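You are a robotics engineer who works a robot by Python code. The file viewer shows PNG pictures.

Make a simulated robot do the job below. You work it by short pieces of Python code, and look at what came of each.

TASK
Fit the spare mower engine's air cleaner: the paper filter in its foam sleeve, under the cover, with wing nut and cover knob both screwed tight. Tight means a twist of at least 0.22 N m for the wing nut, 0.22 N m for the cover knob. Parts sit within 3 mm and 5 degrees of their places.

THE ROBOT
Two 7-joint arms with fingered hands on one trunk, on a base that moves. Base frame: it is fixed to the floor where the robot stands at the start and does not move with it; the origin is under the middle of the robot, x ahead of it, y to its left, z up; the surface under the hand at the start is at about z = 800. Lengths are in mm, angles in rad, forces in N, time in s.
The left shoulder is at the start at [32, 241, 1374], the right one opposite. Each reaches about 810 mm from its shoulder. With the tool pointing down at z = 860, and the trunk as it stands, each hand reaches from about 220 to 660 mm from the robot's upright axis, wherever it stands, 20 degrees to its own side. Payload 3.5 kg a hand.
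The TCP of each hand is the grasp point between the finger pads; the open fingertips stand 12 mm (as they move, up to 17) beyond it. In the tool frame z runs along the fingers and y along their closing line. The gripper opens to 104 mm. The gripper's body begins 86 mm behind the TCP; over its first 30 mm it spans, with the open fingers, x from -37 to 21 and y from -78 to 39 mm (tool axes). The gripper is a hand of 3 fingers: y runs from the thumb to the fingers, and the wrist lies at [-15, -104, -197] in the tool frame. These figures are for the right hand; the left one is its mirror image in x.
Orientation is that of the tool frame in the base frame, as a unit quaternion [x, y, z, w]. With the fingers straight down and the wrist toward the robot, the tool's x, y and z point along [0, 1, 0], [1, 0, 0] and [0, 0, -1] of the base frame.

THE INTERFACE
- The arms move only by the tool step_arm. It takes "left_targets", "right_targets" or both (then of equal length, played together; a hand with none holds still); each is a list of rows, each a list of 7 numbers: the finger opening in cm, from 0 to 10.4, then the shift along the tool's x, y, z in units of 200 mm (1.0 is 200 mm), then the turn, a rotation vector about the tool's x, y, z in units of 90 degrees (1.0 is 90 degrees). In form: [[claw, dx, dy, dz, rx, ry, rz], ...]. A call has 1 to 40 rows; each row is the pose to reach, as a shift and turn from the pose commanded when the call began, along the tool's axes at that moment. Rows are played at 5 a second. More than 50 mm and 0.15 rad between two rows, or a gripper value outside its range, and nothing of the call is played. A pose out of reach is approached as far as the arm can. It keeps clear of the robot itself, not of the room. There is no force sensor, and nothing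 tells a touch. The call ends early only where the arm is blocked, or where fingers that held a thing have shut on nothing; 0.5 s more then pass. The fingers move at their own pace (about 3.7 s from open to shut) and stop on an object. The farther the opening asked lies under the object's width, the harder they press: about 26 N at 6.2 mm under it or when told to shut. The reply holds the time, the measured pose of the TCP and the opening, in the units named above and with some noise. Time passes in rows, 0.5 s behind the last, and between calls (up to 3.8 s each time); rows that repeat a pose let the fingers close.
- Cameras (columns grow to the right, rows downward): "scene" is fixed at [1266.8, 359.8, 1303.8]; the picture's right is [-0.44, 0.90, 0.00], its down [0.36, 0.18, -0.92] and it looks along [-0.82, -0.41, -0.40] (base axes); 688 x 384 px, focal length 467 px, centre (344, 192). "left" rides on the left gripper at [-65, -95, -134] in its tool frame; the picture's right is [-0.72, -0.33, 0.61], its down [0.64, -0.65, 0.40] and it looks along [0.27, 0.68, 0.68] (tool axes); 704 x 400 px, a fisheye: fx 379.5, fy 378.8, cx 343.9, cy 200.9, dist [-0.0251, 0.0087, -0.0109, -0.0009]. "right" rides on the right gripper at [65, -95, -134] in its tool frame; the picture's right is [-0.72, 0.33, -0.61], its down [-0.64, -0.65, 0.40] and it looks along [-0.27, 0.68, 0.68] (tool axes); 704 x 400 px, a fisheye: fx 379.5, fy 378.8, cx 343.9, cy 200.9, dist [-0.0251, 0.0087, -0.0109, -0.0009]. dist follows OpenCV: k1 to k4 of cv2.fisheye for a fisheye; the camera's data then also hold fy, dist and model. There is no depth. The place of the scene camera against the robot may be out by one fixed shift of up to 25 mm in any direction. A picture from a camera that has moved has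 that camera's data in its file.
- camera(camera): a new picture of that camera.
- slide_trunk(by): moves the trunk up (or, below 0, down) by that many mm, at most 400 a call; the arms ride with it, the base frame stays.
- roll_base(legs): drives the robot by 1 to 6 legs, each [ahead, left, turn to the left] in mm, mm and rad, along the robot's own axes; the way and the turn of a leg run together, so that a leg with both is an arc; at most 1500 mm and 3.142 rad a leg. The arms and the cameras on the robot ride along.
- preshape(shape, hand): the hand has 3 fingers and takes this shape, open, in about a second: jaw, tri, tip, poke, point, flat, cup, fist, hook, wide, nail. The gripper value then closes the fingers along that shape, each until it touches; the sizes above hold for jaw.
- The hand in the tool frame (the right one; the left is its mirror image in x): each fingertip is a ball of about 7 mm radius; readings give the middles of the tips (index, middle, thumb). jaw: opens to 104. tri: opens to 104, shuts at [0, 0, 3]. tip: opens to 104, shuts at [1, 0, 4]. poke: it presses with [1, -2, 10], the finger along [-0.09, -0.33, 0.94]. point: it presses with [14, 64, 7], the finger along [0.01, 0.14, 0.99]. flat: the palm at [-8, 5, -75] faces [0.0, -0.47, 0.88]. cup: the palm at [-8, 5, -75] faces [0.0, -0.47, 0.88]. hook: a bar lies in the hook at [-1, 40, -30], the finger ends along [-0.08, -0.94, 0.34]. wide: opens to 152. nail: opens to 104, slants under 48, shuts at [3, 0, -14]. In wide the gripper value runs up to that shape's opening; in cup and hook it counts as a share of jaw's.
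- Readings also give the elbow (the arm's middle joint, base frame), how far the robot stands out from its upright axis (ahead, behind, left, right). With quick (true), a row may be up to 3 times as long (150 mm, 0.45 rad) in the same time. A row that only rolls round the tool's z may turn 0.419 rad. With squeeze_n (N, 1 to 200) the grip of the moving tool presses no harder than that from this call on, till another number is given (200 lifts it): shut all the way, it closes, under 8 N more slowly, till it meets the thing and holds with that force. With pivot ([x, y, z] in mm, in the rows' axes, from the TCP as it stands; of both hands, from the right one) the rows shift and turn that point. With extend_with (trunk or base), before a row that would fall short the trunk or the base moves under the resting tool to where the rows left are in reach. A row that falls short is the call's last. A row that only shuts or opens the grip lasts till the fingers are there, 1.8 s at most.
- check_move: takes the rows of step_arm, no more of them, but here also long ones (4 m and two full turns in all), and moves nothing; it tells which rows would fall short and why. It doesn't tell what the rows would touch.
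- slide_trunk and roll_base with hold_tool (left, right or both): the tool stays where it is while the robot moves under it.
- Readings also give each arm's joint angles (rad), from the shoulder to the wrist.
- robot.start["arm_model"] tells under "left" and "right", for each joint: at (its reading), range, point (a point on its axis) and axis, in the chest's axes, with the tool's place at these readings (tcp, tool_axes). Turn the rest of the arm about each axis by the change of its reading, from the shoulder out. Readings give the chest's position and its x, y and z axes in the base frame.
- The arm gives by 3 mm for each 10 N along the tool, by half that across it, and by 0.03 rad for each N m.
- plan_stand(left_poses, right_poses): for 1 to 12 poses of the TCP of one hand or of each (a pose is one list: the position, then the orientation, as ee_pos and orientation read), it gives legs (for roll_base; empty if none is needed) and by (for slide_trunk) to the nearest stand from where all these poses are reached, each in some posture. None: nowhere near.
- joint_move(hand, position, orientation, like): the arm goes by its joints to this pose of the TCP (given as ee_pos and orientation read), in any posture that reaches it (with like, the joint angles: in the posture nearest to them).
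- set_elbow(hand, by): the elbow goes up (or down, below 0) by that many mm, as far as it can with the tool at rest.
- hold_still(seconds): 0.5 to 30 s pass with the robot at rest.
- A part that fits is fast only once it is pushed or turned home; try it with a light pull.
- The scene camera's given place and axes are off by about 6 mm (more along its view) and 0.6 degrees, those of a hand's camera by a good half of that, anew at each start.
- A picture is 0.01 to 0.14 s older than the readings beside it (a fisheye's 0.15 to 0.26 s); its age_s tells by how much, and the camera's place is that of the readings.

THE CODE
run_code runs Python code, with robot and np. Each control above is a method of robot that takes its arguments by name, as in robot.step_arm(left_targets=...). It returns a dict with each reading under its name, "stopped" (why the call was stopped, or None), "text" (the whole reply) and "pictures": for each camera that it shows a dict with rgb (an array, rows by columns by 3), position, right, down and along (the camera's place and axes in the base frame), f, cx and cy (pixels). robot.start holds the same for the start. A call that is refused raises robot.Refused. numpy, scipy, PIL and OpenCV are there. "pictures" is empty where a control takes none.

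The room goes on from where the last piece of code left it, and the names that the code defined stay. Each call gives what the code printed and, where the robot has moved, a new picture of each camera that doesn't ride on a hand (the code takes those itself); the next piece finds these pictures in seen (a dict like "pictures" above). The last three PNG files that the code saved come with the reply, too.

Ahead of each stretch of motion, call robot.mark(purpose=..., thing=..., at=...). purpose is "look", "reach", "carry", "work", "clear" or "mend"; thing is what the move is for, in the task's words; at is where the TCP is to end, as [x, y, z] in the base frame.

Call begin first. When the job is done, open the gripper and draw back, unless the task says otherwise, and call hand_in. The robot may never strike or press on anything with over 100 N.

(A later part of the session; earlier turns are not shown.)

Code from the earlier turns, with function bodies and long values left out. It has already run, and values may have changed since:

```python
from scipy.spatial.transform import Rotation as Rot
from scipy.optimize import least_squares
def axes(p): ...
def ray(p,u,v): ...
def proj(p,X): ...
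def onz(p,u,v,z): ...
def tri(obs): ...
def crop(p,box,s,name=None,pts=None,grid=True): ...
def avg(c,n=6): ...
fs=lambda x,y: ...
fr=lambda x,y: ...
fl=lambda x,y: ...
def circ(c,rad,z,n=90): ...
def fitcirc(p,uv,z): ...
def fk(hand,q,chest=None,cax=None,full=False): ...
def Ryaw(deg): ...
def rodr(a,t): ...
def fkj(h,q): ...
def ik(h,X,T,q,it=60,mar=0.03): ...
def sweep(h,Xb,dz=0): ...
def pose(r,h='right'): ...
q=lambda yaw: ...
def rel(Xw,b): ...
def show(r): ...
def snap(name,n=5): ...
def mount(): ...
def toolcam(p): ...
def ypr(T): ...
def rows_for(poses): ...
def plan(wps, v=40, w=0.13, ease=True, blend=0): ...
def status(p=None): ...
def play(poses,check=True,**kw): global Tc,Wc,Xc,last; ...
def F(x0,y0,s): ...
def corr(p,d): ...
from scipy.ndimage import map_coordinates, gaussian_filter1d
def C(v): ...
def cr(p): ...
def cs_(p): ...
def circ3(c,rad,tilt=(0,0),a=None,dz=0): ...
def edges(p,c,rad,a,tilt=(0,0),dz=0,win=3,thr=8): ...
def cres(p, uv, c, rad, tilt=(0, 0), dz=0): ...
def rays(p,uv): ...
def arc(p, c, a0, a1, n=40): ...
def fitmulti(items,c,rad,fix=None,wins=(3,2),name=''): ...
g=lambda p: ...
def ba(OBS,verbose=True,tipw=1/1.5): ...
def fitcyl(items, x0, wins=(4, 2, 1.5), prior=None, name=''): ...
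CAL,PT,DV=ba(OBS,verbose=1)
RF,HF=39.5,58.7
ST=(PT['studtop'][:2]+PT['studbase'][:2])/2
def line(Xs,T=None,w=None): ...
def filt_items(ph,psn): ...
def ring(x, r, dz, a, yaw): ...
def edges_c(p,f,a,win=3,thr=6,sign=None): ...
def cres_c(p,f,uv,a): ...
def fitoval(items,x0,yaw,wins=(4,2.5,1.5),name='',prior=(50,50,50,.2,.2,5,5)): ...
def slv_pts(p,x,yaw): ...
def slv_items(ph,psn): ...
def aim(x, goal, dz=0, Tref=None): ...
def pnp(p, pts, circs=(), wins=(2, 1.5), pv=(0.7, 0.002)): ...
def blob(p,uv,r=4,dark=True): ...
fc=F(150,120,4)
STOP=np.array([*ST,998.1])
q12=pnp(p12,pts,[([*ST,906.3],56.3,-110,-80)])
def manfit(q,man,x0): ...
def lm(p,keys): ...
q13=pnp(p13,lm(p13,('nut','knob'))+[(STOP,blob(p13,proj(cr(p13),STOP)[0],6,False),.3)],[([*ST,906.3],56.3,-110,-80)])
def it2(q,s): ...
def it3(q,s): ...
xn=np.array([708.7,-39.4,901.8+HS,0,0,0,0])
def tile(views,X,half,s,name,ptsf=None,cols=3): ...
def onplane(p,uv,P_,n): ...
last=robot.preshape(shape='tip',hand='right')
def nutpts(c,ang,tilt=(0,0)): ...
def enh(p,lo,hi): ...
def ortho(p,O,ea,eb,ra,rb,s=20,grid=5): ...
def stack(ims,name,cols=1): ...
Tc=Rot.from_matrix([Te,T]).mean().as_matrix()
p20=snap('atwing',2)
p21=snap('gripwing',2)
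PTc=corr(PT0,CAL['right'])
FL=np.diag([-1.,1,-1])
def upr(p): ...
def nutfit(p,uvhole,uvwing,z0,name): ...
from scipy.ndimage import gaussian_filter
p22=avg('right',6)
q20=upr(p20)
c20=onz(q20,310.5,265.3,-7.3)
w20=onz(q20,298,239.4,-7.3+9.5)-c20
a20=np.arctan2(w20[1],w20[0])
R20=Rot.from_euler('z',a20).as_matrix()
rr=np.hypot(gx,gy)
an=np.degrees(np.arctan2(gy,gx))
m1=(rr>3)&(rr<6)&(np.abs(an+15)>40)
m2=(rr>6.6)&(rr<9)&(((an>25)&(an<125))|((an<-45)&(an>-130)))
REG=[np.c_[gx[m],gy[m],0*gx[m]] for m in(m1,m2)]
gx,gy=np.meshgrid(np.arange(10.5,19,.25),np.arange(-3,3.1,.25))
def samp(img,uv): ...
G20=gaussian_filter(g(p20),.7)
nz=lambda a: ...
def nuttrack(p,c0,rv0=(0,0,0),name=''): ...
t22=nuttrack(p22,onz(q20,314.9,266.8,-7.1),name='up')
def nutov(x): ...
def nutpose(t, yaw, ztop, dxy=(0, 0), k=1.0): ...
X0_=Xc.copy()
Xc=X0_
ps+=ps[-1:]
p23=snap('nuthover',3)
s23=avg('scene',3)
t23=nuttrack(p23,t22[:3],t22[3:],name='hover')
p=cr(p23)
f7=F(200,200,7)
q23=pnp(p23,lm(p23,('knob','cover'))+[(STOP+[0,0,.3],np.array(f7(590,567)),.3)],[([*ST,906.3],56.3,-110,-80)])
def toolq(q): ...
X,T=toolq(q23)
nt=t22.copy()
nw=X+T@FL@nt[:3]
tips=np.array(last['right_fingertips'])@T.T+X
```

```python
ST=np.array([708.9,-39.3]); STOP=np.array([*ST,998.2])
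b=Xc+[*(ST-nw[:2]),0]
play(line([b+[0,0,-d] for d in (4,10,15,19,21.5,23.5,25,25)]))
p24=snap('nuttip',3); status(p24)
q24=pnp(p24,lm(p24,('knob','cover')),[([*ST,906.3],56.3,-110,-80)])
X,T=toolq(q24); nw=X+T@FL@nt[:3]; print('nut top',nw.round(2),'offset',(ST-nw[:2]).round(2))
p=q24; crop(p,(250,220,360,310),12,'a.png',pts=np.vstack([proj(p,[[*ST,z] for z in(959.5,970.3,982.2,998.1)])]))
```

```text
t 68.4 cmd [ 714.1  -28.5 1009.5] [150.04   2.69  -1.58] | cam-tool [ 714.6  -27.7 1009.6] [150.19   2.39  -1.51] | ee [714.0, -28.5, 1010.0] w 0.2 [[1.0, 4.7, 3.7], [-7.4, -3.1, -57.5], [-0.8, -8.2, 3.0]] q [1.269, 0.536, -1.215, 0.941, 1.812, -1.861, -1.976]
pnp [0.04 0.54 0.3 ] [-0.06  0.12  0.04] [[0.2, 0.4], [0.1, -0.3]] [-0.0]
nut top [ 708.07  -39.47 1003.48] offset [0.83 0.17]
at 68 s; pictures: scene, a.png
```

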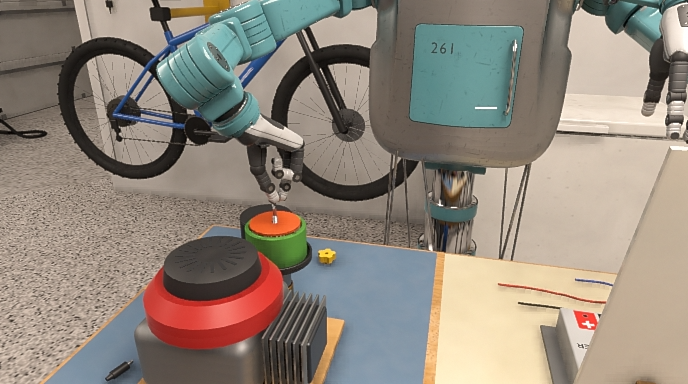

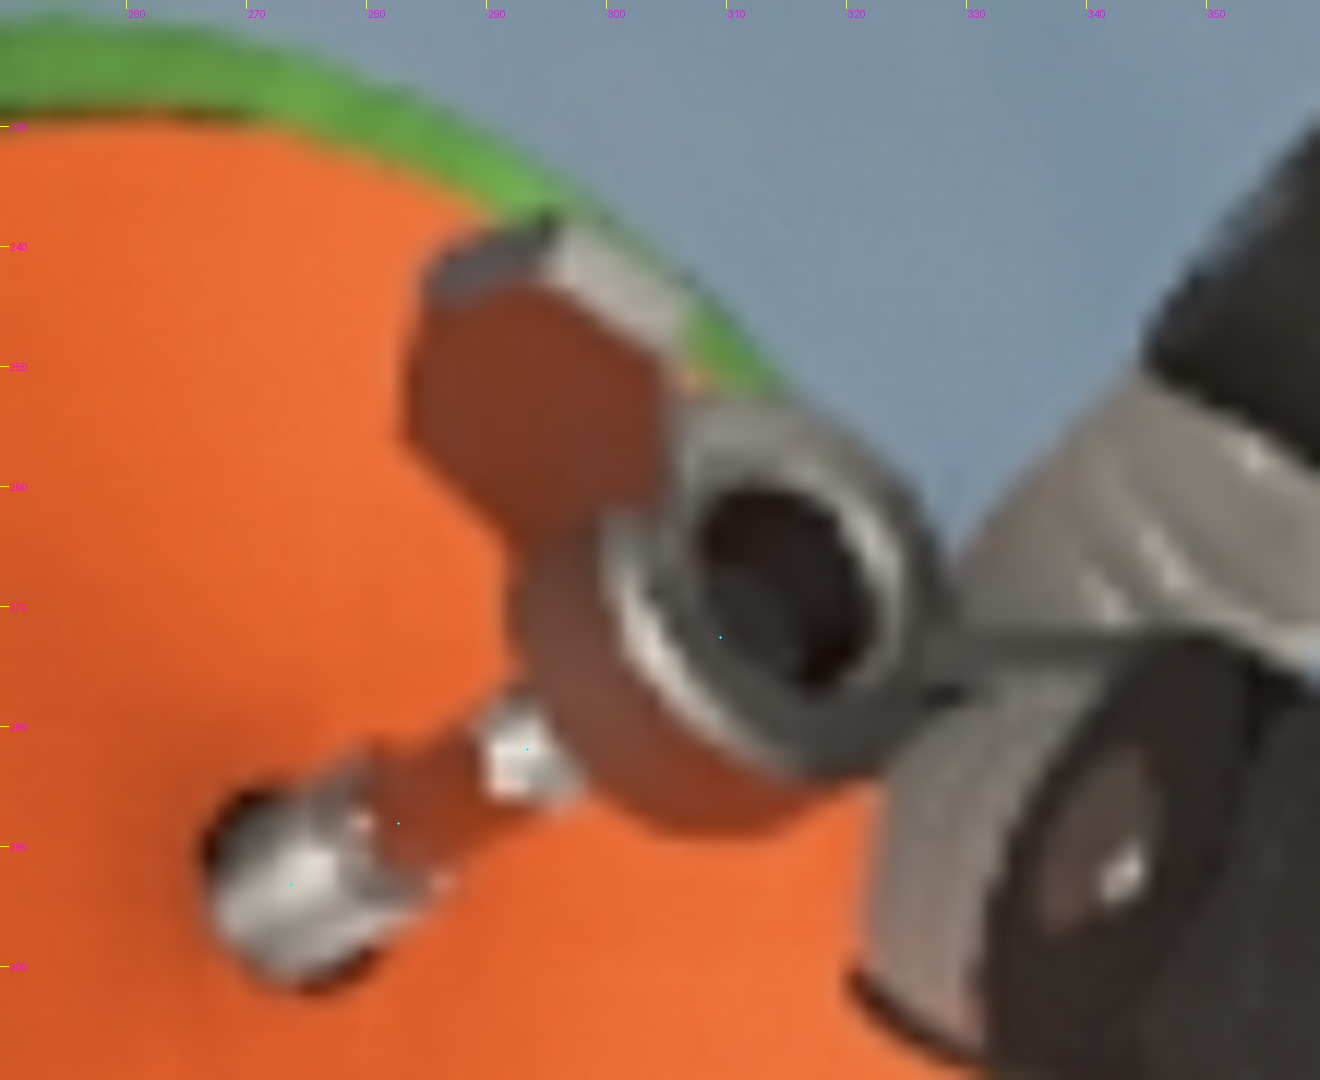

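```python
b=Xc+[0.7,0.1,0]
play(line([b+[0,0,-d] for d in (3,8,14,19,22.5,24.5,24.5)]))
p25=snap('nutthread',3); status(p25)
q25=pnp(p25,lm(p25,('knob','cover'))+[(STOP,blob(p25,proj(cr(p25),STOP)[0],5,False),3)],[([*ST,906.3],56.3,-110,-80)])
X,T=toolq(q25); nw=X+T@FL@nt[:3]; print('nut top',nw.round(2),'offset',(ST-nw[:2]).round(2))
p=q25; crop(p,(260,220,370,310),12,'a.png',pts=np.vstack([proj(p,[[*ST,z] for z in(959.5,970.3,982.2,998.1)])]))
s25=avg('scene',3); crop(cs_(s25),(250,190,300,240),18,'b.png')
```

```text
t 70.1 cmd [714.8 -28.4 985. ] [150.04   2.69  -1.58] | cam-tool [716.  -27.8 984.3] [150.16   2.44  -1.54] | ee [714.2, -28.8, 985.3] w 0.0 [[0.4, 5.2, 4.4], [-8.6, -2.2, -57.9], [-0.8, -8.2, 3.0]] q [1.237, 0.503, -1.222, 0.869, 1.78, -1.833, -2.037]
pnp [0.35 0.18 0.73] [ 0.02  0.02 -0.02] [[0.2, 0.0], [-0.4, -0.2], [6.1, -3.4]] [-0.04]
nut top [709.57 -40.17 978.63] offset [-0.67  0.87]
at 70 s; pictures: scene, a.png, b.png
```

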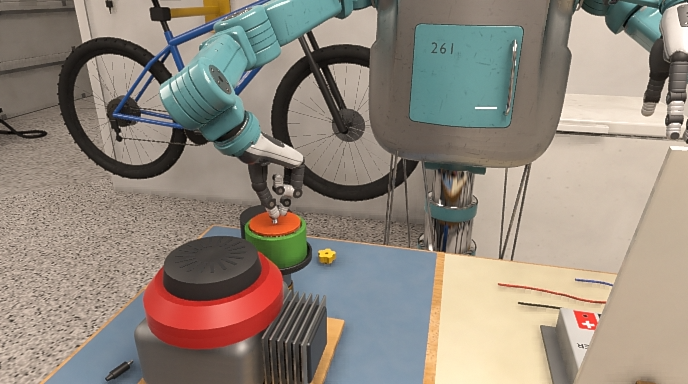

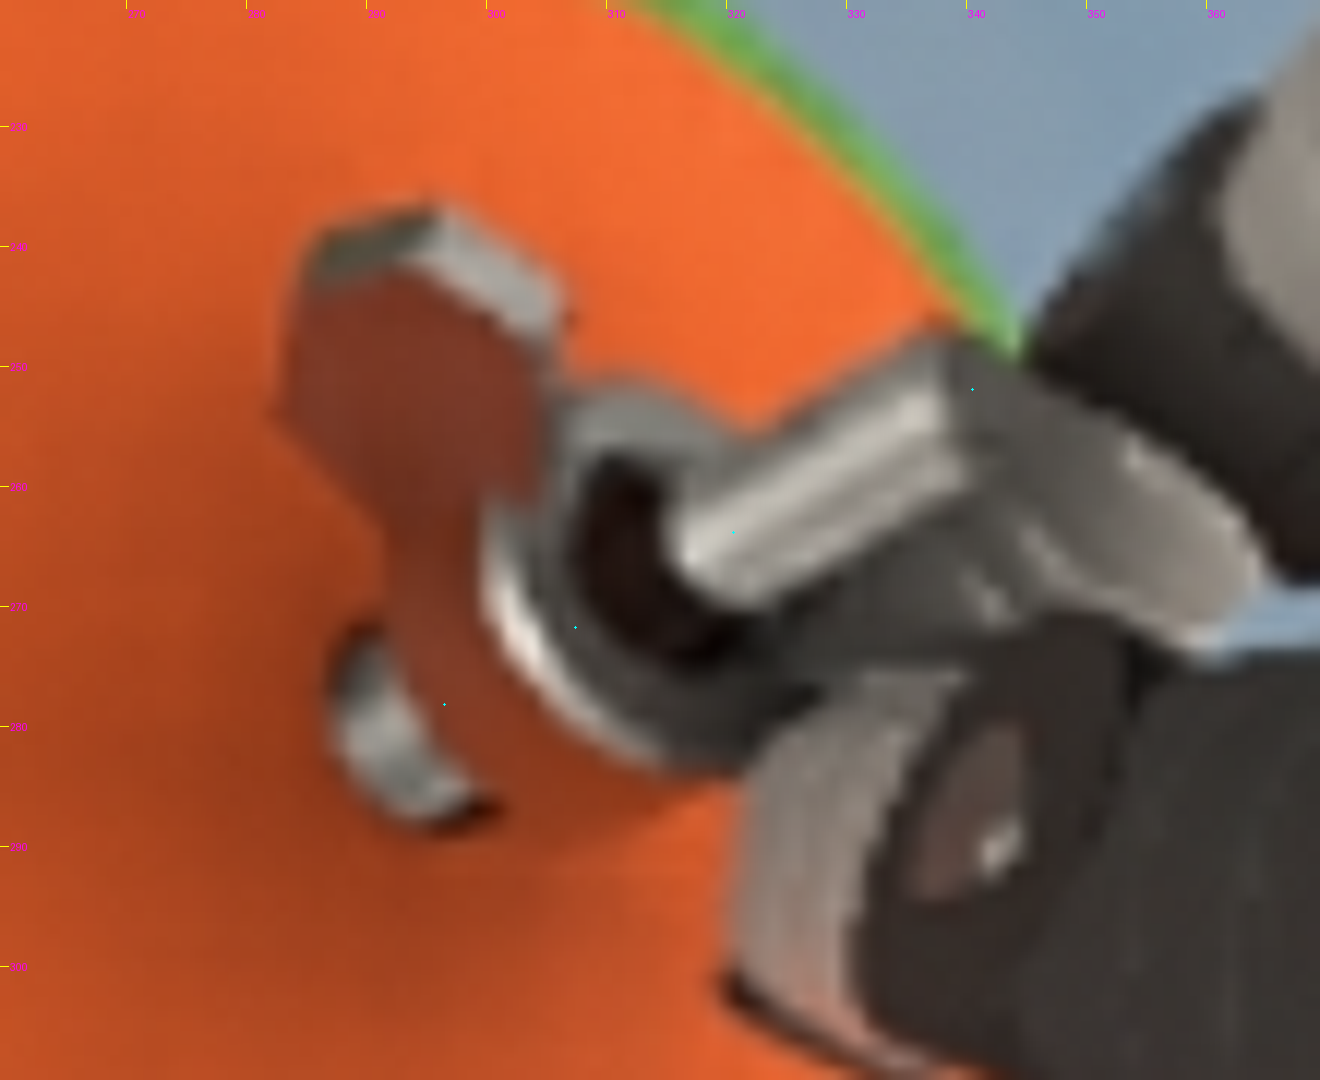

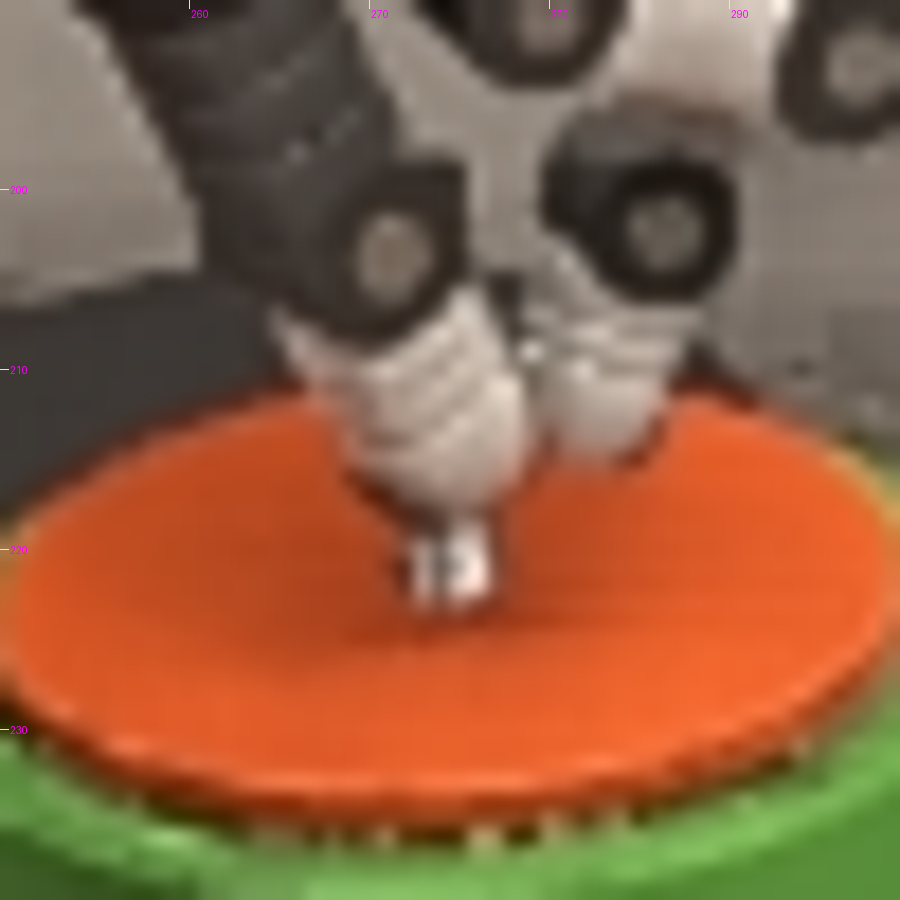

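```python
nt[:3]=onz(q20,314.3,266.2,-7.1); nw=X+T@FL@nt[:3]; print(nw)
b=Xc+[*((ST-nw[:2])*0.8),-1.2]
play([(b,Tc,0),(b,Tc,0),(b,Tc,13)])
p26=snap('nutloose',3); status(p26)
def loc(p,keys=('knob','cover')):
    pts=[]
    for k in keys:
        uv=proj(cr(p),PT[k])[0]
        if 8<uv[0]<330 and 8<uv[1]<392: pts+=lm(p,(k,))
    return pnp(p,pts,[([*ST,906.3],56.3,-110,-80)])
q26=loc(p26); X,T=toolq(q26)
p=q26; crop(p,(260,220,370,310),12,'a.png',pts=np.vstack([proj(p,[[*ST,z] for z in(959.5,970.3,982.2,998.1)])]))
s26=avg('scene',3); crop(cs_(s26),(250,190,300,240),18,'b.png')
```

```text
[709.01775876 -40.58807391 978.68240894]
t 72.0 cmd [714.7 -27.3 983.8] [150.04   2.69  -1.58] | cam-tool [715.  -27.6 983. ] [150.23   2.49  -1.57] | ee [713.8, -26.3, 984.9] w 11.0 [[0.1, 13.9, 3.9], [-8.9, -4.1, -49.9], [0.4, -15.3, 2.8]] q [1.236, 0.501, -1.222, 0.871, 1.778, -1.829, -2.035]
pnp [0.86 0.61 0.25] [-0.04  0.07 -0.03] [[0.3, 0.0], [-0.3, -0.1]] [-0.03]
at 72 s; pictures: scene, a.png, b.png
```

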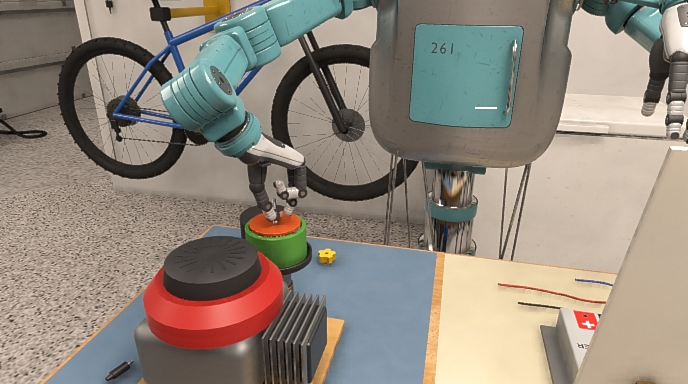

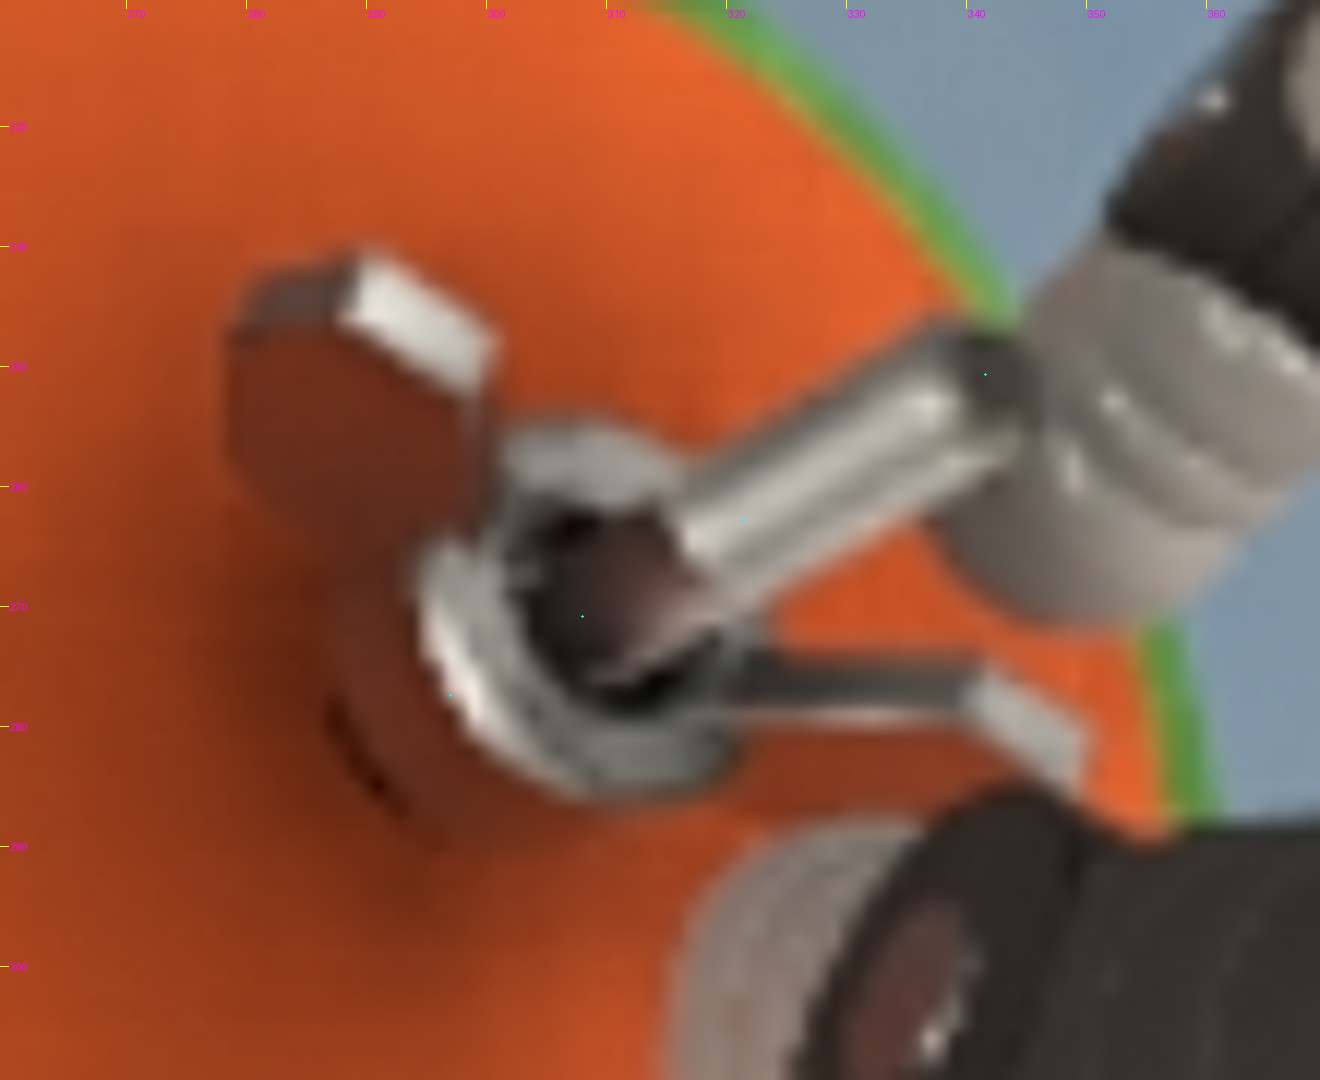

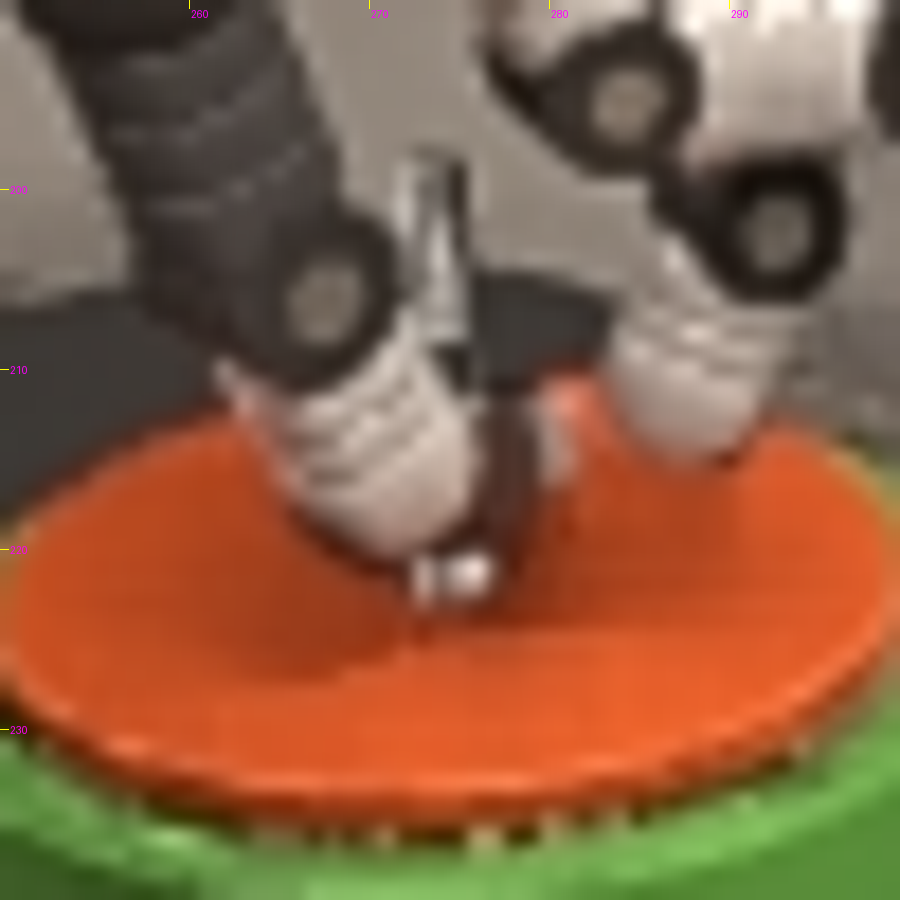

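```python
def nutstate(q,uvh,uvw,ang0,z0=971):
    # uvh hub-top centre, uvw list of (sign, uv) for wing tops
    def res(y):
        Rm=Rot.from_euler('ZY',[y[3],y[4]]).as_matrix(); c=y[:3]
        out=[(proj(q,c+Rm@[14.7*s,0,9.5])[0]-uv)/.4 for s,uv in uvw]+[(y[:2]-ST)/.4,[y[4]/.1]]
        if uvh is not None: out.append((proj(q,c)[0]-uvh)/.6)
        return np.concatenate(out)
    s=least_squares(res,[*ST,z0,np.radians(ang0),0]); print('nut',s.x[:3].round(1),'dir,pitch',np.degrees(s.x[3:]).round(1),s.fun.round(1)); return s.x
fz=F(260,220,12)
ns=nutstate(q26,fz(600,607),[(1,fz(1028,728)),(-1,fz(420,322))],60)
print(X,T.T@(ns[:3]-X))
```

```text
nut [709.1 -39.3 971.9] dir,pitch [63.7 -0.8] [-0.6 -0.4  0.2 -0.1  0.5  0.1 -0.1  0.6  0.3]
[716.04828451 -26.81993645 983.31176491] [13.74660242 -0.4600153  12.03864448]
at 72 s; pictures: none, as the robot has not moved
```

```python
def spin(yaw,z,w,hub=(9,0),off=(0,0,0)):
    T=Ryaw(yaw); return np.array([*ST,z])-T@[hub[0],hub[1],0]-np.array(off),T,w
def offs(yaw): return np.array([np.interp(yaw,[0,80,150],[0.5,0.5,1.2]),np.interp(yaw,[0,80,150],[0.3,0.4,0.5]),np.interp(yaw,[0,80,150],[0.5,1,-0.5])])
robot.mark(purpose='work',thing='wing nut',at=spin(-55,977.5,13)[0].tolist())
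ys=np.linspace(150,-55,27)
ps=[spin(y,978.4-i/26,13,off=offs(y)) for i,y in enumerate(ys)]; ps+=ps[-1:]
play(ps); print(last['text'])
p27=snap('stroke1',3); status(p27); s27=avg('scene',3)
p=cr(p27); crop(p,(250,210,390,330),10,'a.png',pts=np.vstack([proj(p,[[*ST,z] for z in(959.5,970.3,982.2,998.1)])]))
crop(cs_(s27),(250,190,300,240),18,'b.png',pts=proj(cs_(s27),nutpts([*ST,964.9],-119)))
```

```text
Traceback (most recent call last):
  File "code49", line 8, in <module>
    play(ps); print(last['text'])
    ~~~~^^^^
  File "code10", line 7, in play
    if 'every row is in reach' not in c['text']: raise RuntimeError('CHECK '+c['text'])
                                                 ^^^^^^^^^^^^^^^^^^^^^^^^^^^^^^^^^^^^^^
RuntimeError: CHECK right hand would fall short: row 24, 25, 26, 27, 28 (row 24: joint 7 at its end (1 is at the shoulder); short by 1.0 mm and 1.78 rad; another posture of the arm reaches the last pose; with extend_with the robot looks for a place from which the rows are in reach)
right fingertips at the last pose, as now bent (base frame): [[709.0, -56.0, 973.0], [691.0, -48.0, 1027.0], [692.0, -33.0, 974.0]]
at 72 s; pictures: scene
```

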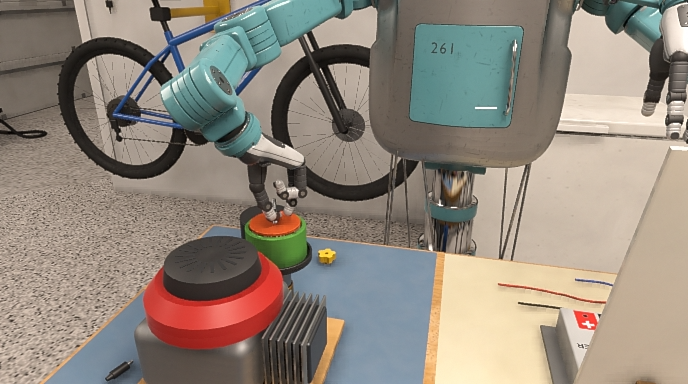

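```python
print(last['text'])
def chain(ps):
    q=np.array(last['right_joint angles']); Cx=np.array(last['chest axes']).T; cc=np.array(last['chest position'])
    for X,T,w in ps:
        q,e,P_=ik('right',Cx.T@(X-cc),Cx.T@T,q); print(ypr(T)[0].round(),q.round(2),round(e,3),(Cx@P_[3]+cc).round())
chain(ps[::2])
for n in (21,22,23,24): print(n,ys[n-1].round(),robot.check_move(right_targets=rows_for(ps[:n]))['text'][:200])
```

```text
time_s: 72.0
left_ee_pos: [550.2, 450.6, 1147.2]
left_orientation: [0.634, 0.773, -0.001, 0.0]
left_width: 104.0
left_shape: jaw
left_fingertips: [[-6.2, 57.8, 3.3], [10.9, 60.0, 3.6], [0.7, -59.4, 2.9]]
left_joint angles: [0.682, 0.757, -0.278, 2.403, 0.796, -1.979, 0.775]
left_elbow: [305.3, 592.5, 1148.3]
right_ee_pos: [713.8, -26.3, 984.9]
right_orientation: [-0.501, 0.865, -0.001, -0.024]
right_width: 11.0
right_shape: tip
right_fingertips: [[0.1, 13.9, 3.9], [-8.9, -4.1, -49.9], [0.4, -15.3, 2.8]]
right_joint angles: [1.236, 0.501, -1.222, 0.871, 1.778, -1.829, -2.035]
right_elbow: [566.1, -176.0, 1217.1]
right joints allow a turn about the tool's z of: [4.538, -1.047]
trunk travel left (down, up): [-409.0, 345.0]
robot x, y, heading: [202.6, 120.9, 0.196]
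stands out: [625.0, 240.0, 516.0, 431.0]
chest position: [223.4, 124.1, 1315.8]
chest axes: [[0.9791, 0.1953, -0.0568], [-0.1957, 0.9807, 0.0], [0.0557, 0.0111, 0.9984]]
150.0 [ 1.2   0.56 -1.21  0.97  1.78 -1.78 -2.03] 0.0 [ 562. -195. 1213.]
134.0 [ 1.15  0.65 -1.15  1.08  1.82 -1.64 -1.79] 0.0 [ 549. -222. 1208.]
118.0 [ 1.09  0.75 -1.11  1.22  1.83 -1.47 -1.54] 0.0 [ 533. -251. 1204.]
103.0 [ 1.03  0.85 -1.08  1.37  1.81 -1.28 -1.28] 0.0 [ 515. -278. 1203.]
87.0 [ 0.98  0.95 -1.08  1.52  1.74 -1.08 -0.98] 0.001 [ 496. -301. 1206.]
71.0 [ 0.94  1.03 -1.1   1.67  1.58 -0.91 -0.61] 0.0 [ 481. -320. 1212.]
55.0 [ 0.92  1.08 -1.14  1.8   1.31 -0.81 -0.14] 0.0 [ 470. -331. 1218.]
40.0 [ 0.89  1.1  -1.13  1.92  0.98 -0.84  0.36] 0.0 [ 464. -335. 1216.]
24.0 [ 0.83  1.08 -1.09  2.01  0.71 -1.    0.78] 0.0 [ 463. -331. 1206.]
8.0 [ 0.8   1.01 -1.07  2.06  0.54 -1.23  1.1 ] 0.0 [ 468. -320. 1191.]
-8.0 [ 0.79  0.92 -1.06  2.07  0.44 -1.47  1.35] 0.001 [ 477. -300. 1174.]
-23.0 [ 0.79  0.82 -1.05  2.04  0.38 -1.71  1.56] 0.0 [ 488. -275. 1158.]
-39.0 [ 0.8   0.7  -1.02  1.97  0.35 -1.91  1.75] 0.0 [ 498. -246. 1143.]
-55.0 [ 1.06  0.68 -1.32  1.86  0.6  -1.98  2.17] 0.0 [ 535. -231. 1186.]
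21 -8.0 every row is in reach
right fingertips at the last pose, as now bent (base frame): [[721.0, -50.0, 974.0], [702.0, -57.0, 1028.0], [692.0, -47.0, 975.0]]
22 -16.0 every row is in reach
right fingertips at the last pose, as now bent (base frame): [[719.0, -52.0, 973.0], [700.0, -56.0, 1027.0], [691.0, -44.0, 974.0]]
23 -23.0 every row is in reach
right fingertips at the last pose, as now bent (base frame): [[717.0, -54.0, 974.0], [698.0, -55.0, 1028.0], [690.0, -42.0, 975.0]]
24 -31.0 right hand would fall short: row 24 (row 24: joint 7 at its end (1 is at the shoulder); short by 1.0 mm and 1.78 rad; another posture of the arm reaches the last pose; with extend_with the robot looks
at 72 s; pictures: scene
```

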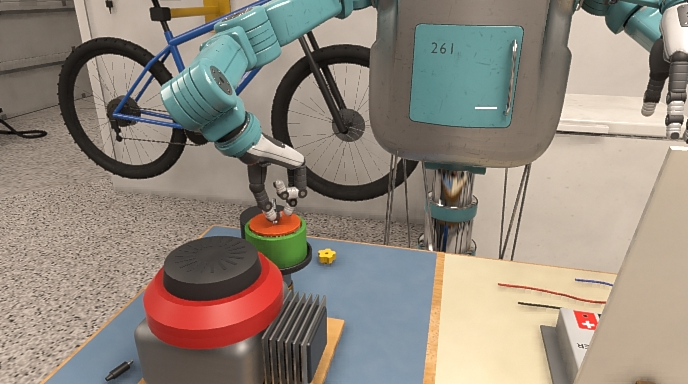

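```python
def rows_for(poses):
    out=[];prev=np.zeros(3)
    for X,T,w in poses:
        rv=Rot.from_matrix(Tc.T@T).as_rotvec(); n=np.linalg.norm(rv)
        if n>1e-6:
            alt=rv*(1-2*np.pi/n)
            if np.linalg.norm(alt-prev)<np.linalg.norm(rv-prev): rv=alt
        prev=rv; out.append([w/10,*(Tc.T@(X-Xc)/200),*(rv/(np.pi/2))])
    return [[float(v) for v in r] for r in out]
play(ps); print(last['text'])
p27=snap('stroke1',3); status(p27); s27=avg('scene',3)
p=cr(p27); crop(p,(250,210,390,330),10,'a.png',pts=np.vstack([proj(p,[[*ST,z] for z in(959.5,970.3,982.2,998.1)])]))
crop(cs_(s27),(250,190,300,240),18,'b.png',pts=proj(cs_(s27),nutpts([*ST,964.9],-119)))
```

```text
time_s: 78.2
left_ee_pos: [550.4, 450.5, 1147.2]
left_orientation: [0.634, 0.773, -0.001, 0.0]
left_width: 104.0
left_shape: jaw
left_fingertips: [[-6.2, 57.8, 3.3], [10.9, 60.0, 3.6], [0.7, -59.4, 2.9]]
left_joint angles: [0.686, 0.757, -0.278, 2.403, 0.798, -1.983, 0.775]
left_elbow: [309.6, 591.8, 1146.4]
right_ee_pos: [699.8, -44.6, 977.8]
right_orientation: [0.954, 0.301, 0.001, -0.001]
right_width: 13.0
right_shape: tip
right_fingertips: [[0.1, 13.9, 3.9], [-9.7, -3.3, -47.4], [0.4, -15.3, 2.8]]
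right_joint angles: [1.007, 0.674, -1.25, 1.873, 0.553, -2.007, 2.131]
right_elbow: [530.0, -232.5, 1173.1]
right joints allow a turn about the tool's z of: [0.873, -4.887]
trunk travel left (down, up): [-409.0, 345.0]
robot x, y, heading: [202.5, 120.8, 0.196]
stands out: [492.0, 240.0, 516.0, 476.0]
chest position: [223.8, 124.2, 1315.1]
chest axes: [[0.9791, 0.1953, -0.0574], [-0.1957, 0.9807, 0.0001], [0.0563, 0.0112, 0.9984]]
t 78.2 cmd [701.  -44.8 976.9] [-55.   0.  -0.] | cam-tool [700.3 -43.4 976.7] [-55.    -0.13   0.28] | ee [699.8, -44.6, 977.8] w 13.0 [[0.1, 13.9, 3.9], [-9.7, -3.3, -47.4], [0.4, -15.3, 2.8]] q [1.007, 0.674, -1.25, 1.873, 0.553, -2.007, 2.131]
at 78 s; pictures: scene, a.png, b.png
```

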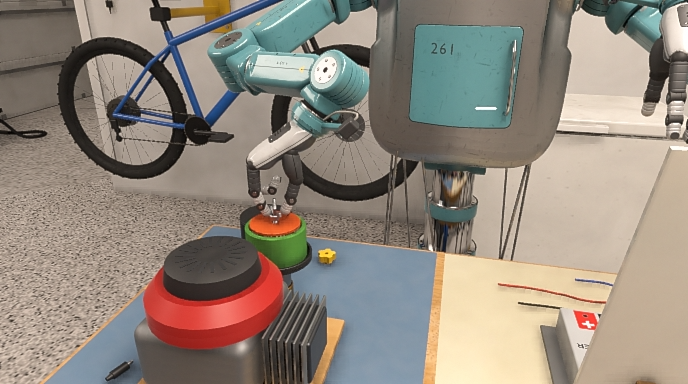

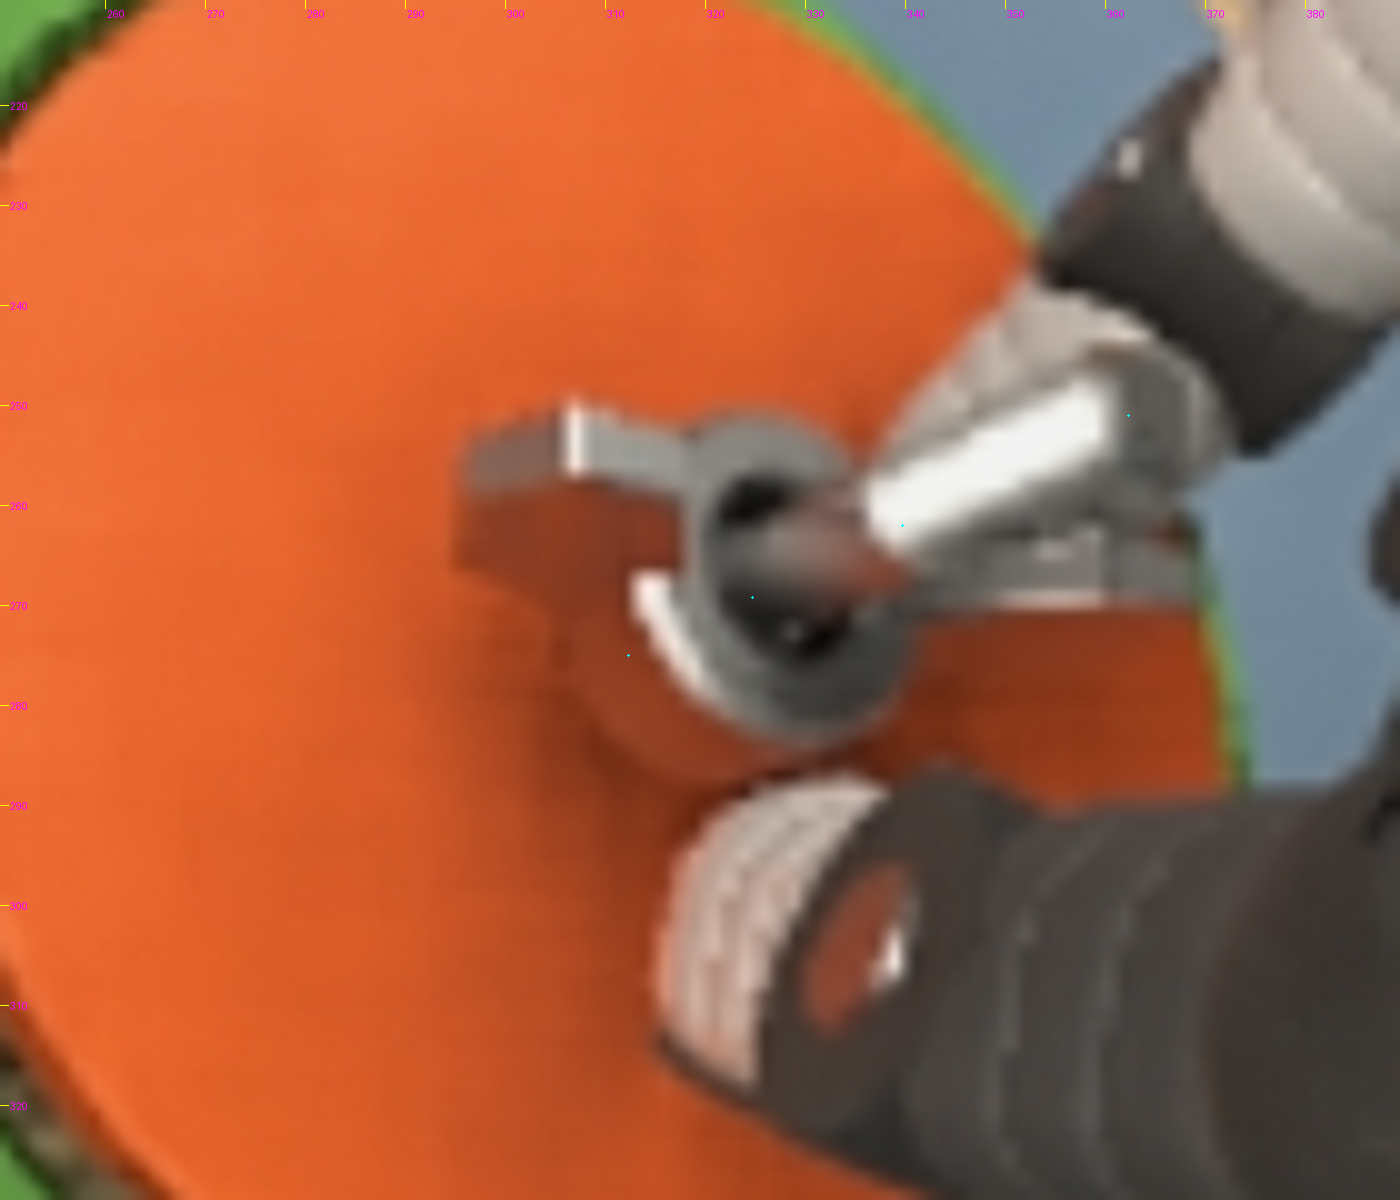

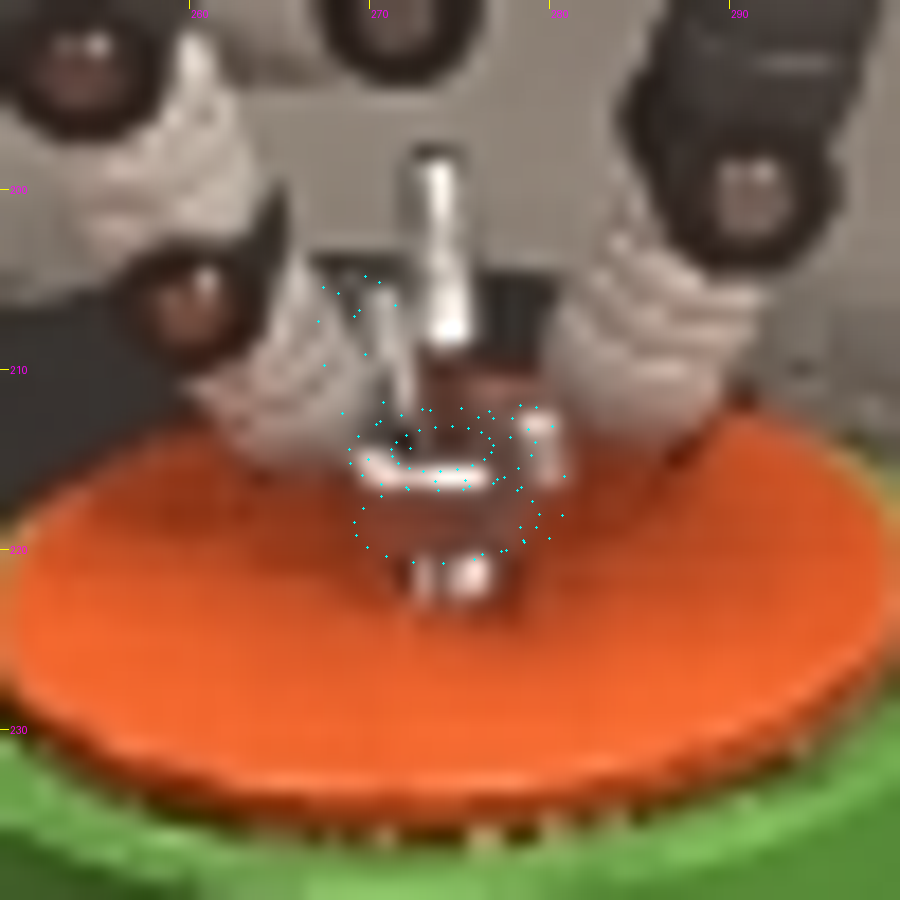

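```python
fy=F(250,210,10)
def loc2(p,uvtip):
    return pnp(p,[(STOP,np.array(uvtip),.25)],[([*ST,906.3],56.3,-110,-85)])
q27=loc2(p27,fy(1140,405))
ns1=nutstate(q27,fy(780,568),[(1,fy(1150,578)),(-1,fy(627,450))],-125)
q26b=loc2(p26,fz(985,374)); _=nutstate(q26b,fz(600,607),[(1,fz(1028,728)),(-1,fz(420,322))],60)
X,T=toolq(q27); print((X-Xc).round(1),T.T@(ns1[:3]-X))
stack([crop(s26,(260,205,290,230),25),crop(s27,(260,205,290,230),25)],'a.png',2)
crop(q27,(150,120,470,400),4,'b.png',pts=np.vstack([slv_pts(q27,xn,80),proj(q27,circ3([*ST,959.5],RF)),proj(q27,circ3([*ST,906.3],56.3))]))
```

```text
pnp [-0.1   0.19 -0.46] [-0.05 -0.01 -0.03] [[-0.0, -0.0]] [-0.06]
nut [709.  -39.3 972.1] dir,pitch [-118.6   -0.3] [-0.1 -0.3  0.1 -0.3  0.3  0.  -0.   0.1  1.2]
pnp [0.78 0.83 0.18] [-0.03  0.05 -0.  ] [[0.0, 0.0]] [-0.01]
nut [709.1 -39.3 972. ] dir,pitch [63.8 -0.6] [-0.5 -0.3  0.2 -0.1  0.4  0.  -0.1  0.5  0.3]
[-1.   1.6 -0.7] [9.58424794 2.03338012 4.15827629]
at 78 s; pictures: a.png, b.png
```

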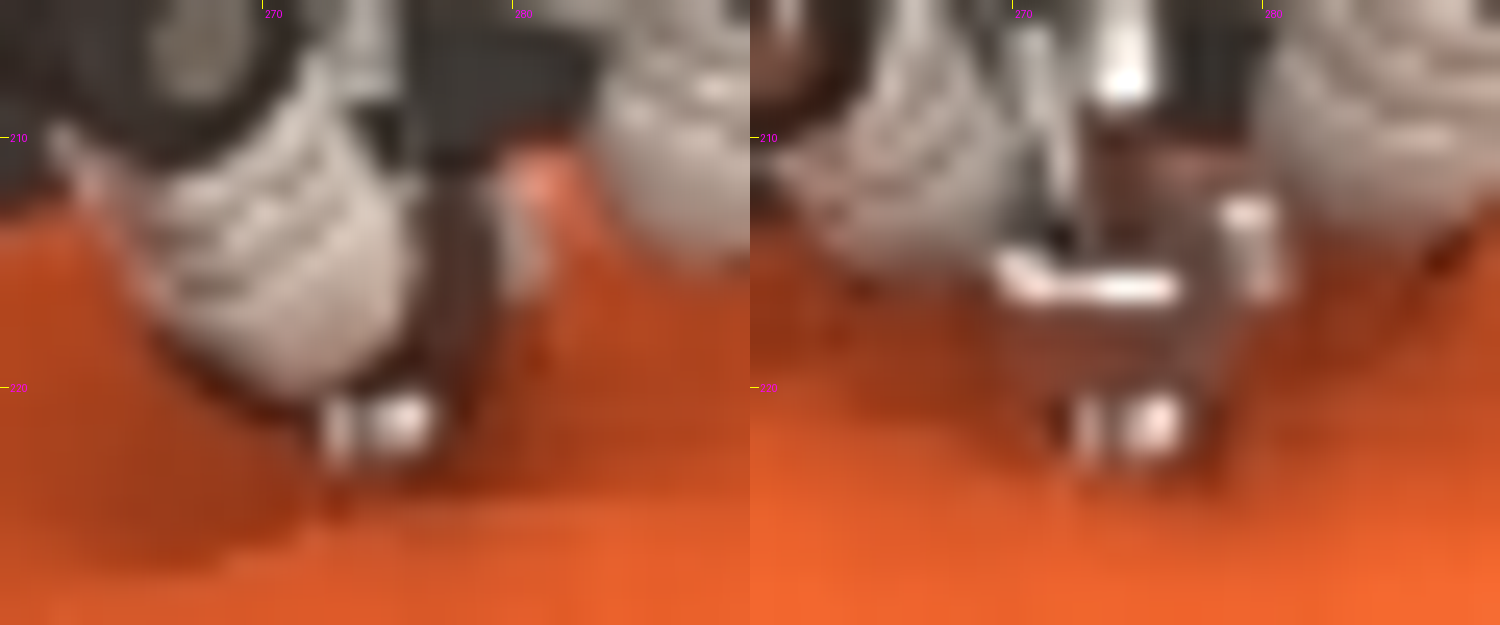

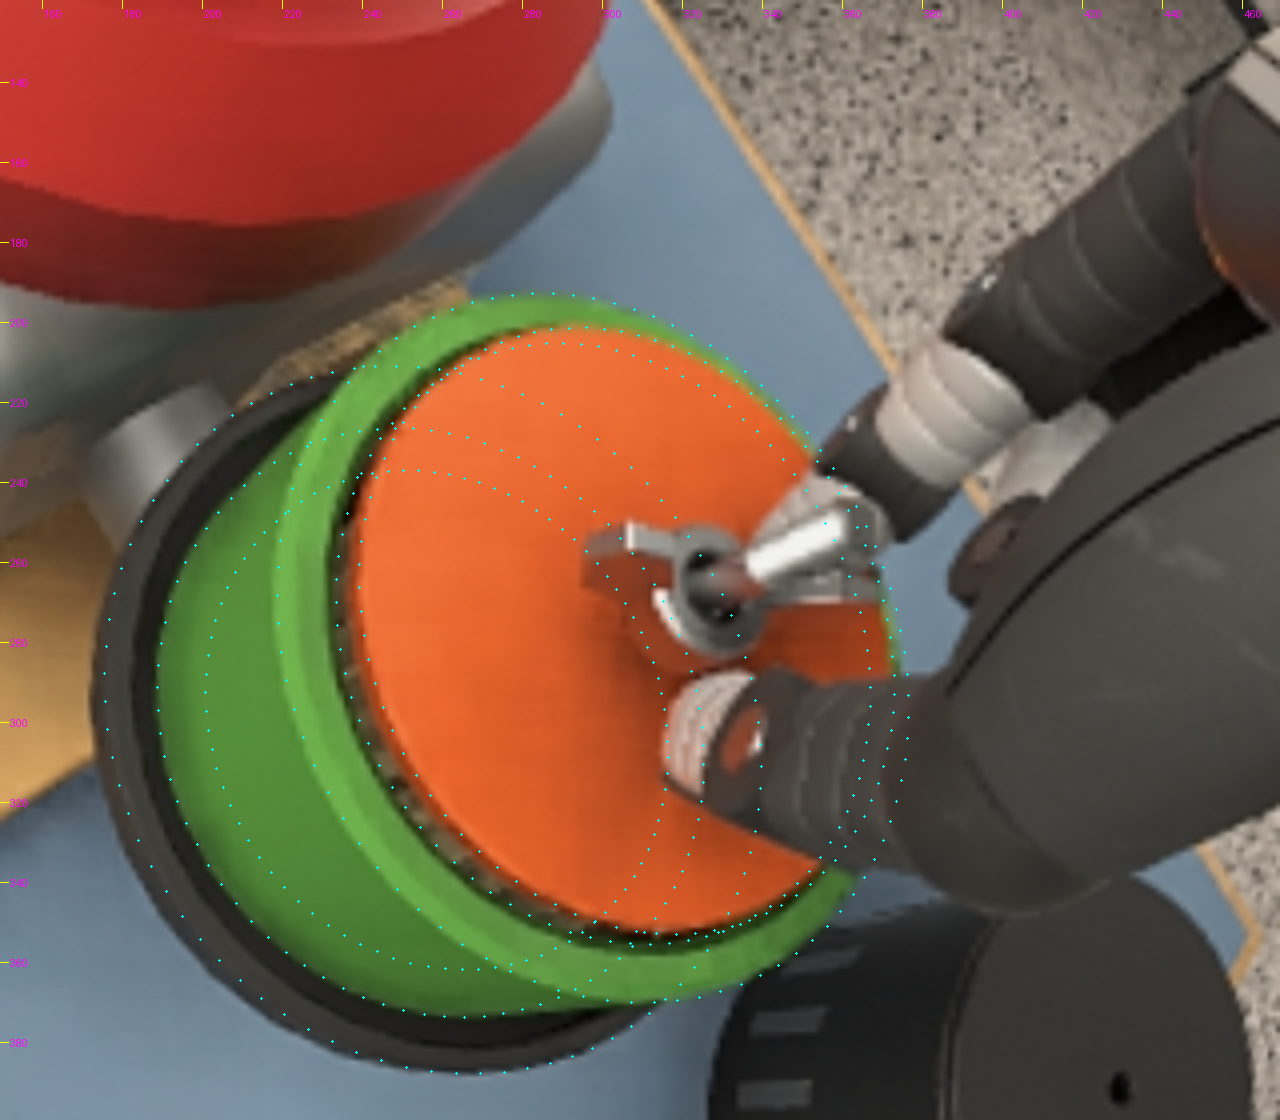

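```python
OY=[-55,30,85,150]; OO=np.array([[-1,1.5,-.6],[0,.7,.2],[.7,0,.8],[1.2,.5,-.5]])
def offs(yaw): return np.array([np.interp(yaw,OY,OO[:,i]) for i in range(3)])
def sp(y,z,w,hx): return spin(y,z,w,(hx,-0.5),offs(y))
zt=975.8
back=[sp(-48,984,21,8),sp(-30,993,21,6),sp(-8,996,21,4)]+[sp(y,996,21,2.5) for y in (14,36,58,80,100,112)]+[sp(114,z,21,2.5) for z in (988,979,zt,zt)]
try:
    play(back,squeeze_n=6)
except robot.Refused as e: print('REF',e)
p28=snap('back1',2); status(p28); s28=avg('scene',2)
p=cr(p28); crop(p,(280,210,420,330),10,'a.png',pts=np.vstack([proj(p,[[*ST,z] for z in(959.5,970.3,982.2,998.1)])]))
crop(cs_(s28),(250,185,300,235),18,'b.png')
```

```text
REF row 2 steps farther than a row can; nothing moved
t 78.2 cmd [701.  -44.8 976.9] [-55.   0.  -0.] | cam-tool [700.3 -43.4 976.7] [-55.    -0.13   0.28] | ee [699.8, -44.6, 977.8] w 13.0 [[0.1, 13.9, 3.9], [-9.7, -3.3, -47.4], [0.4, -15.3, 2.8]] q [1.007, 0.674, -1.25, 1.873, 0.553, -2.007, 2.131]
at 78 s; pictures: scene, a.png, b.png
```

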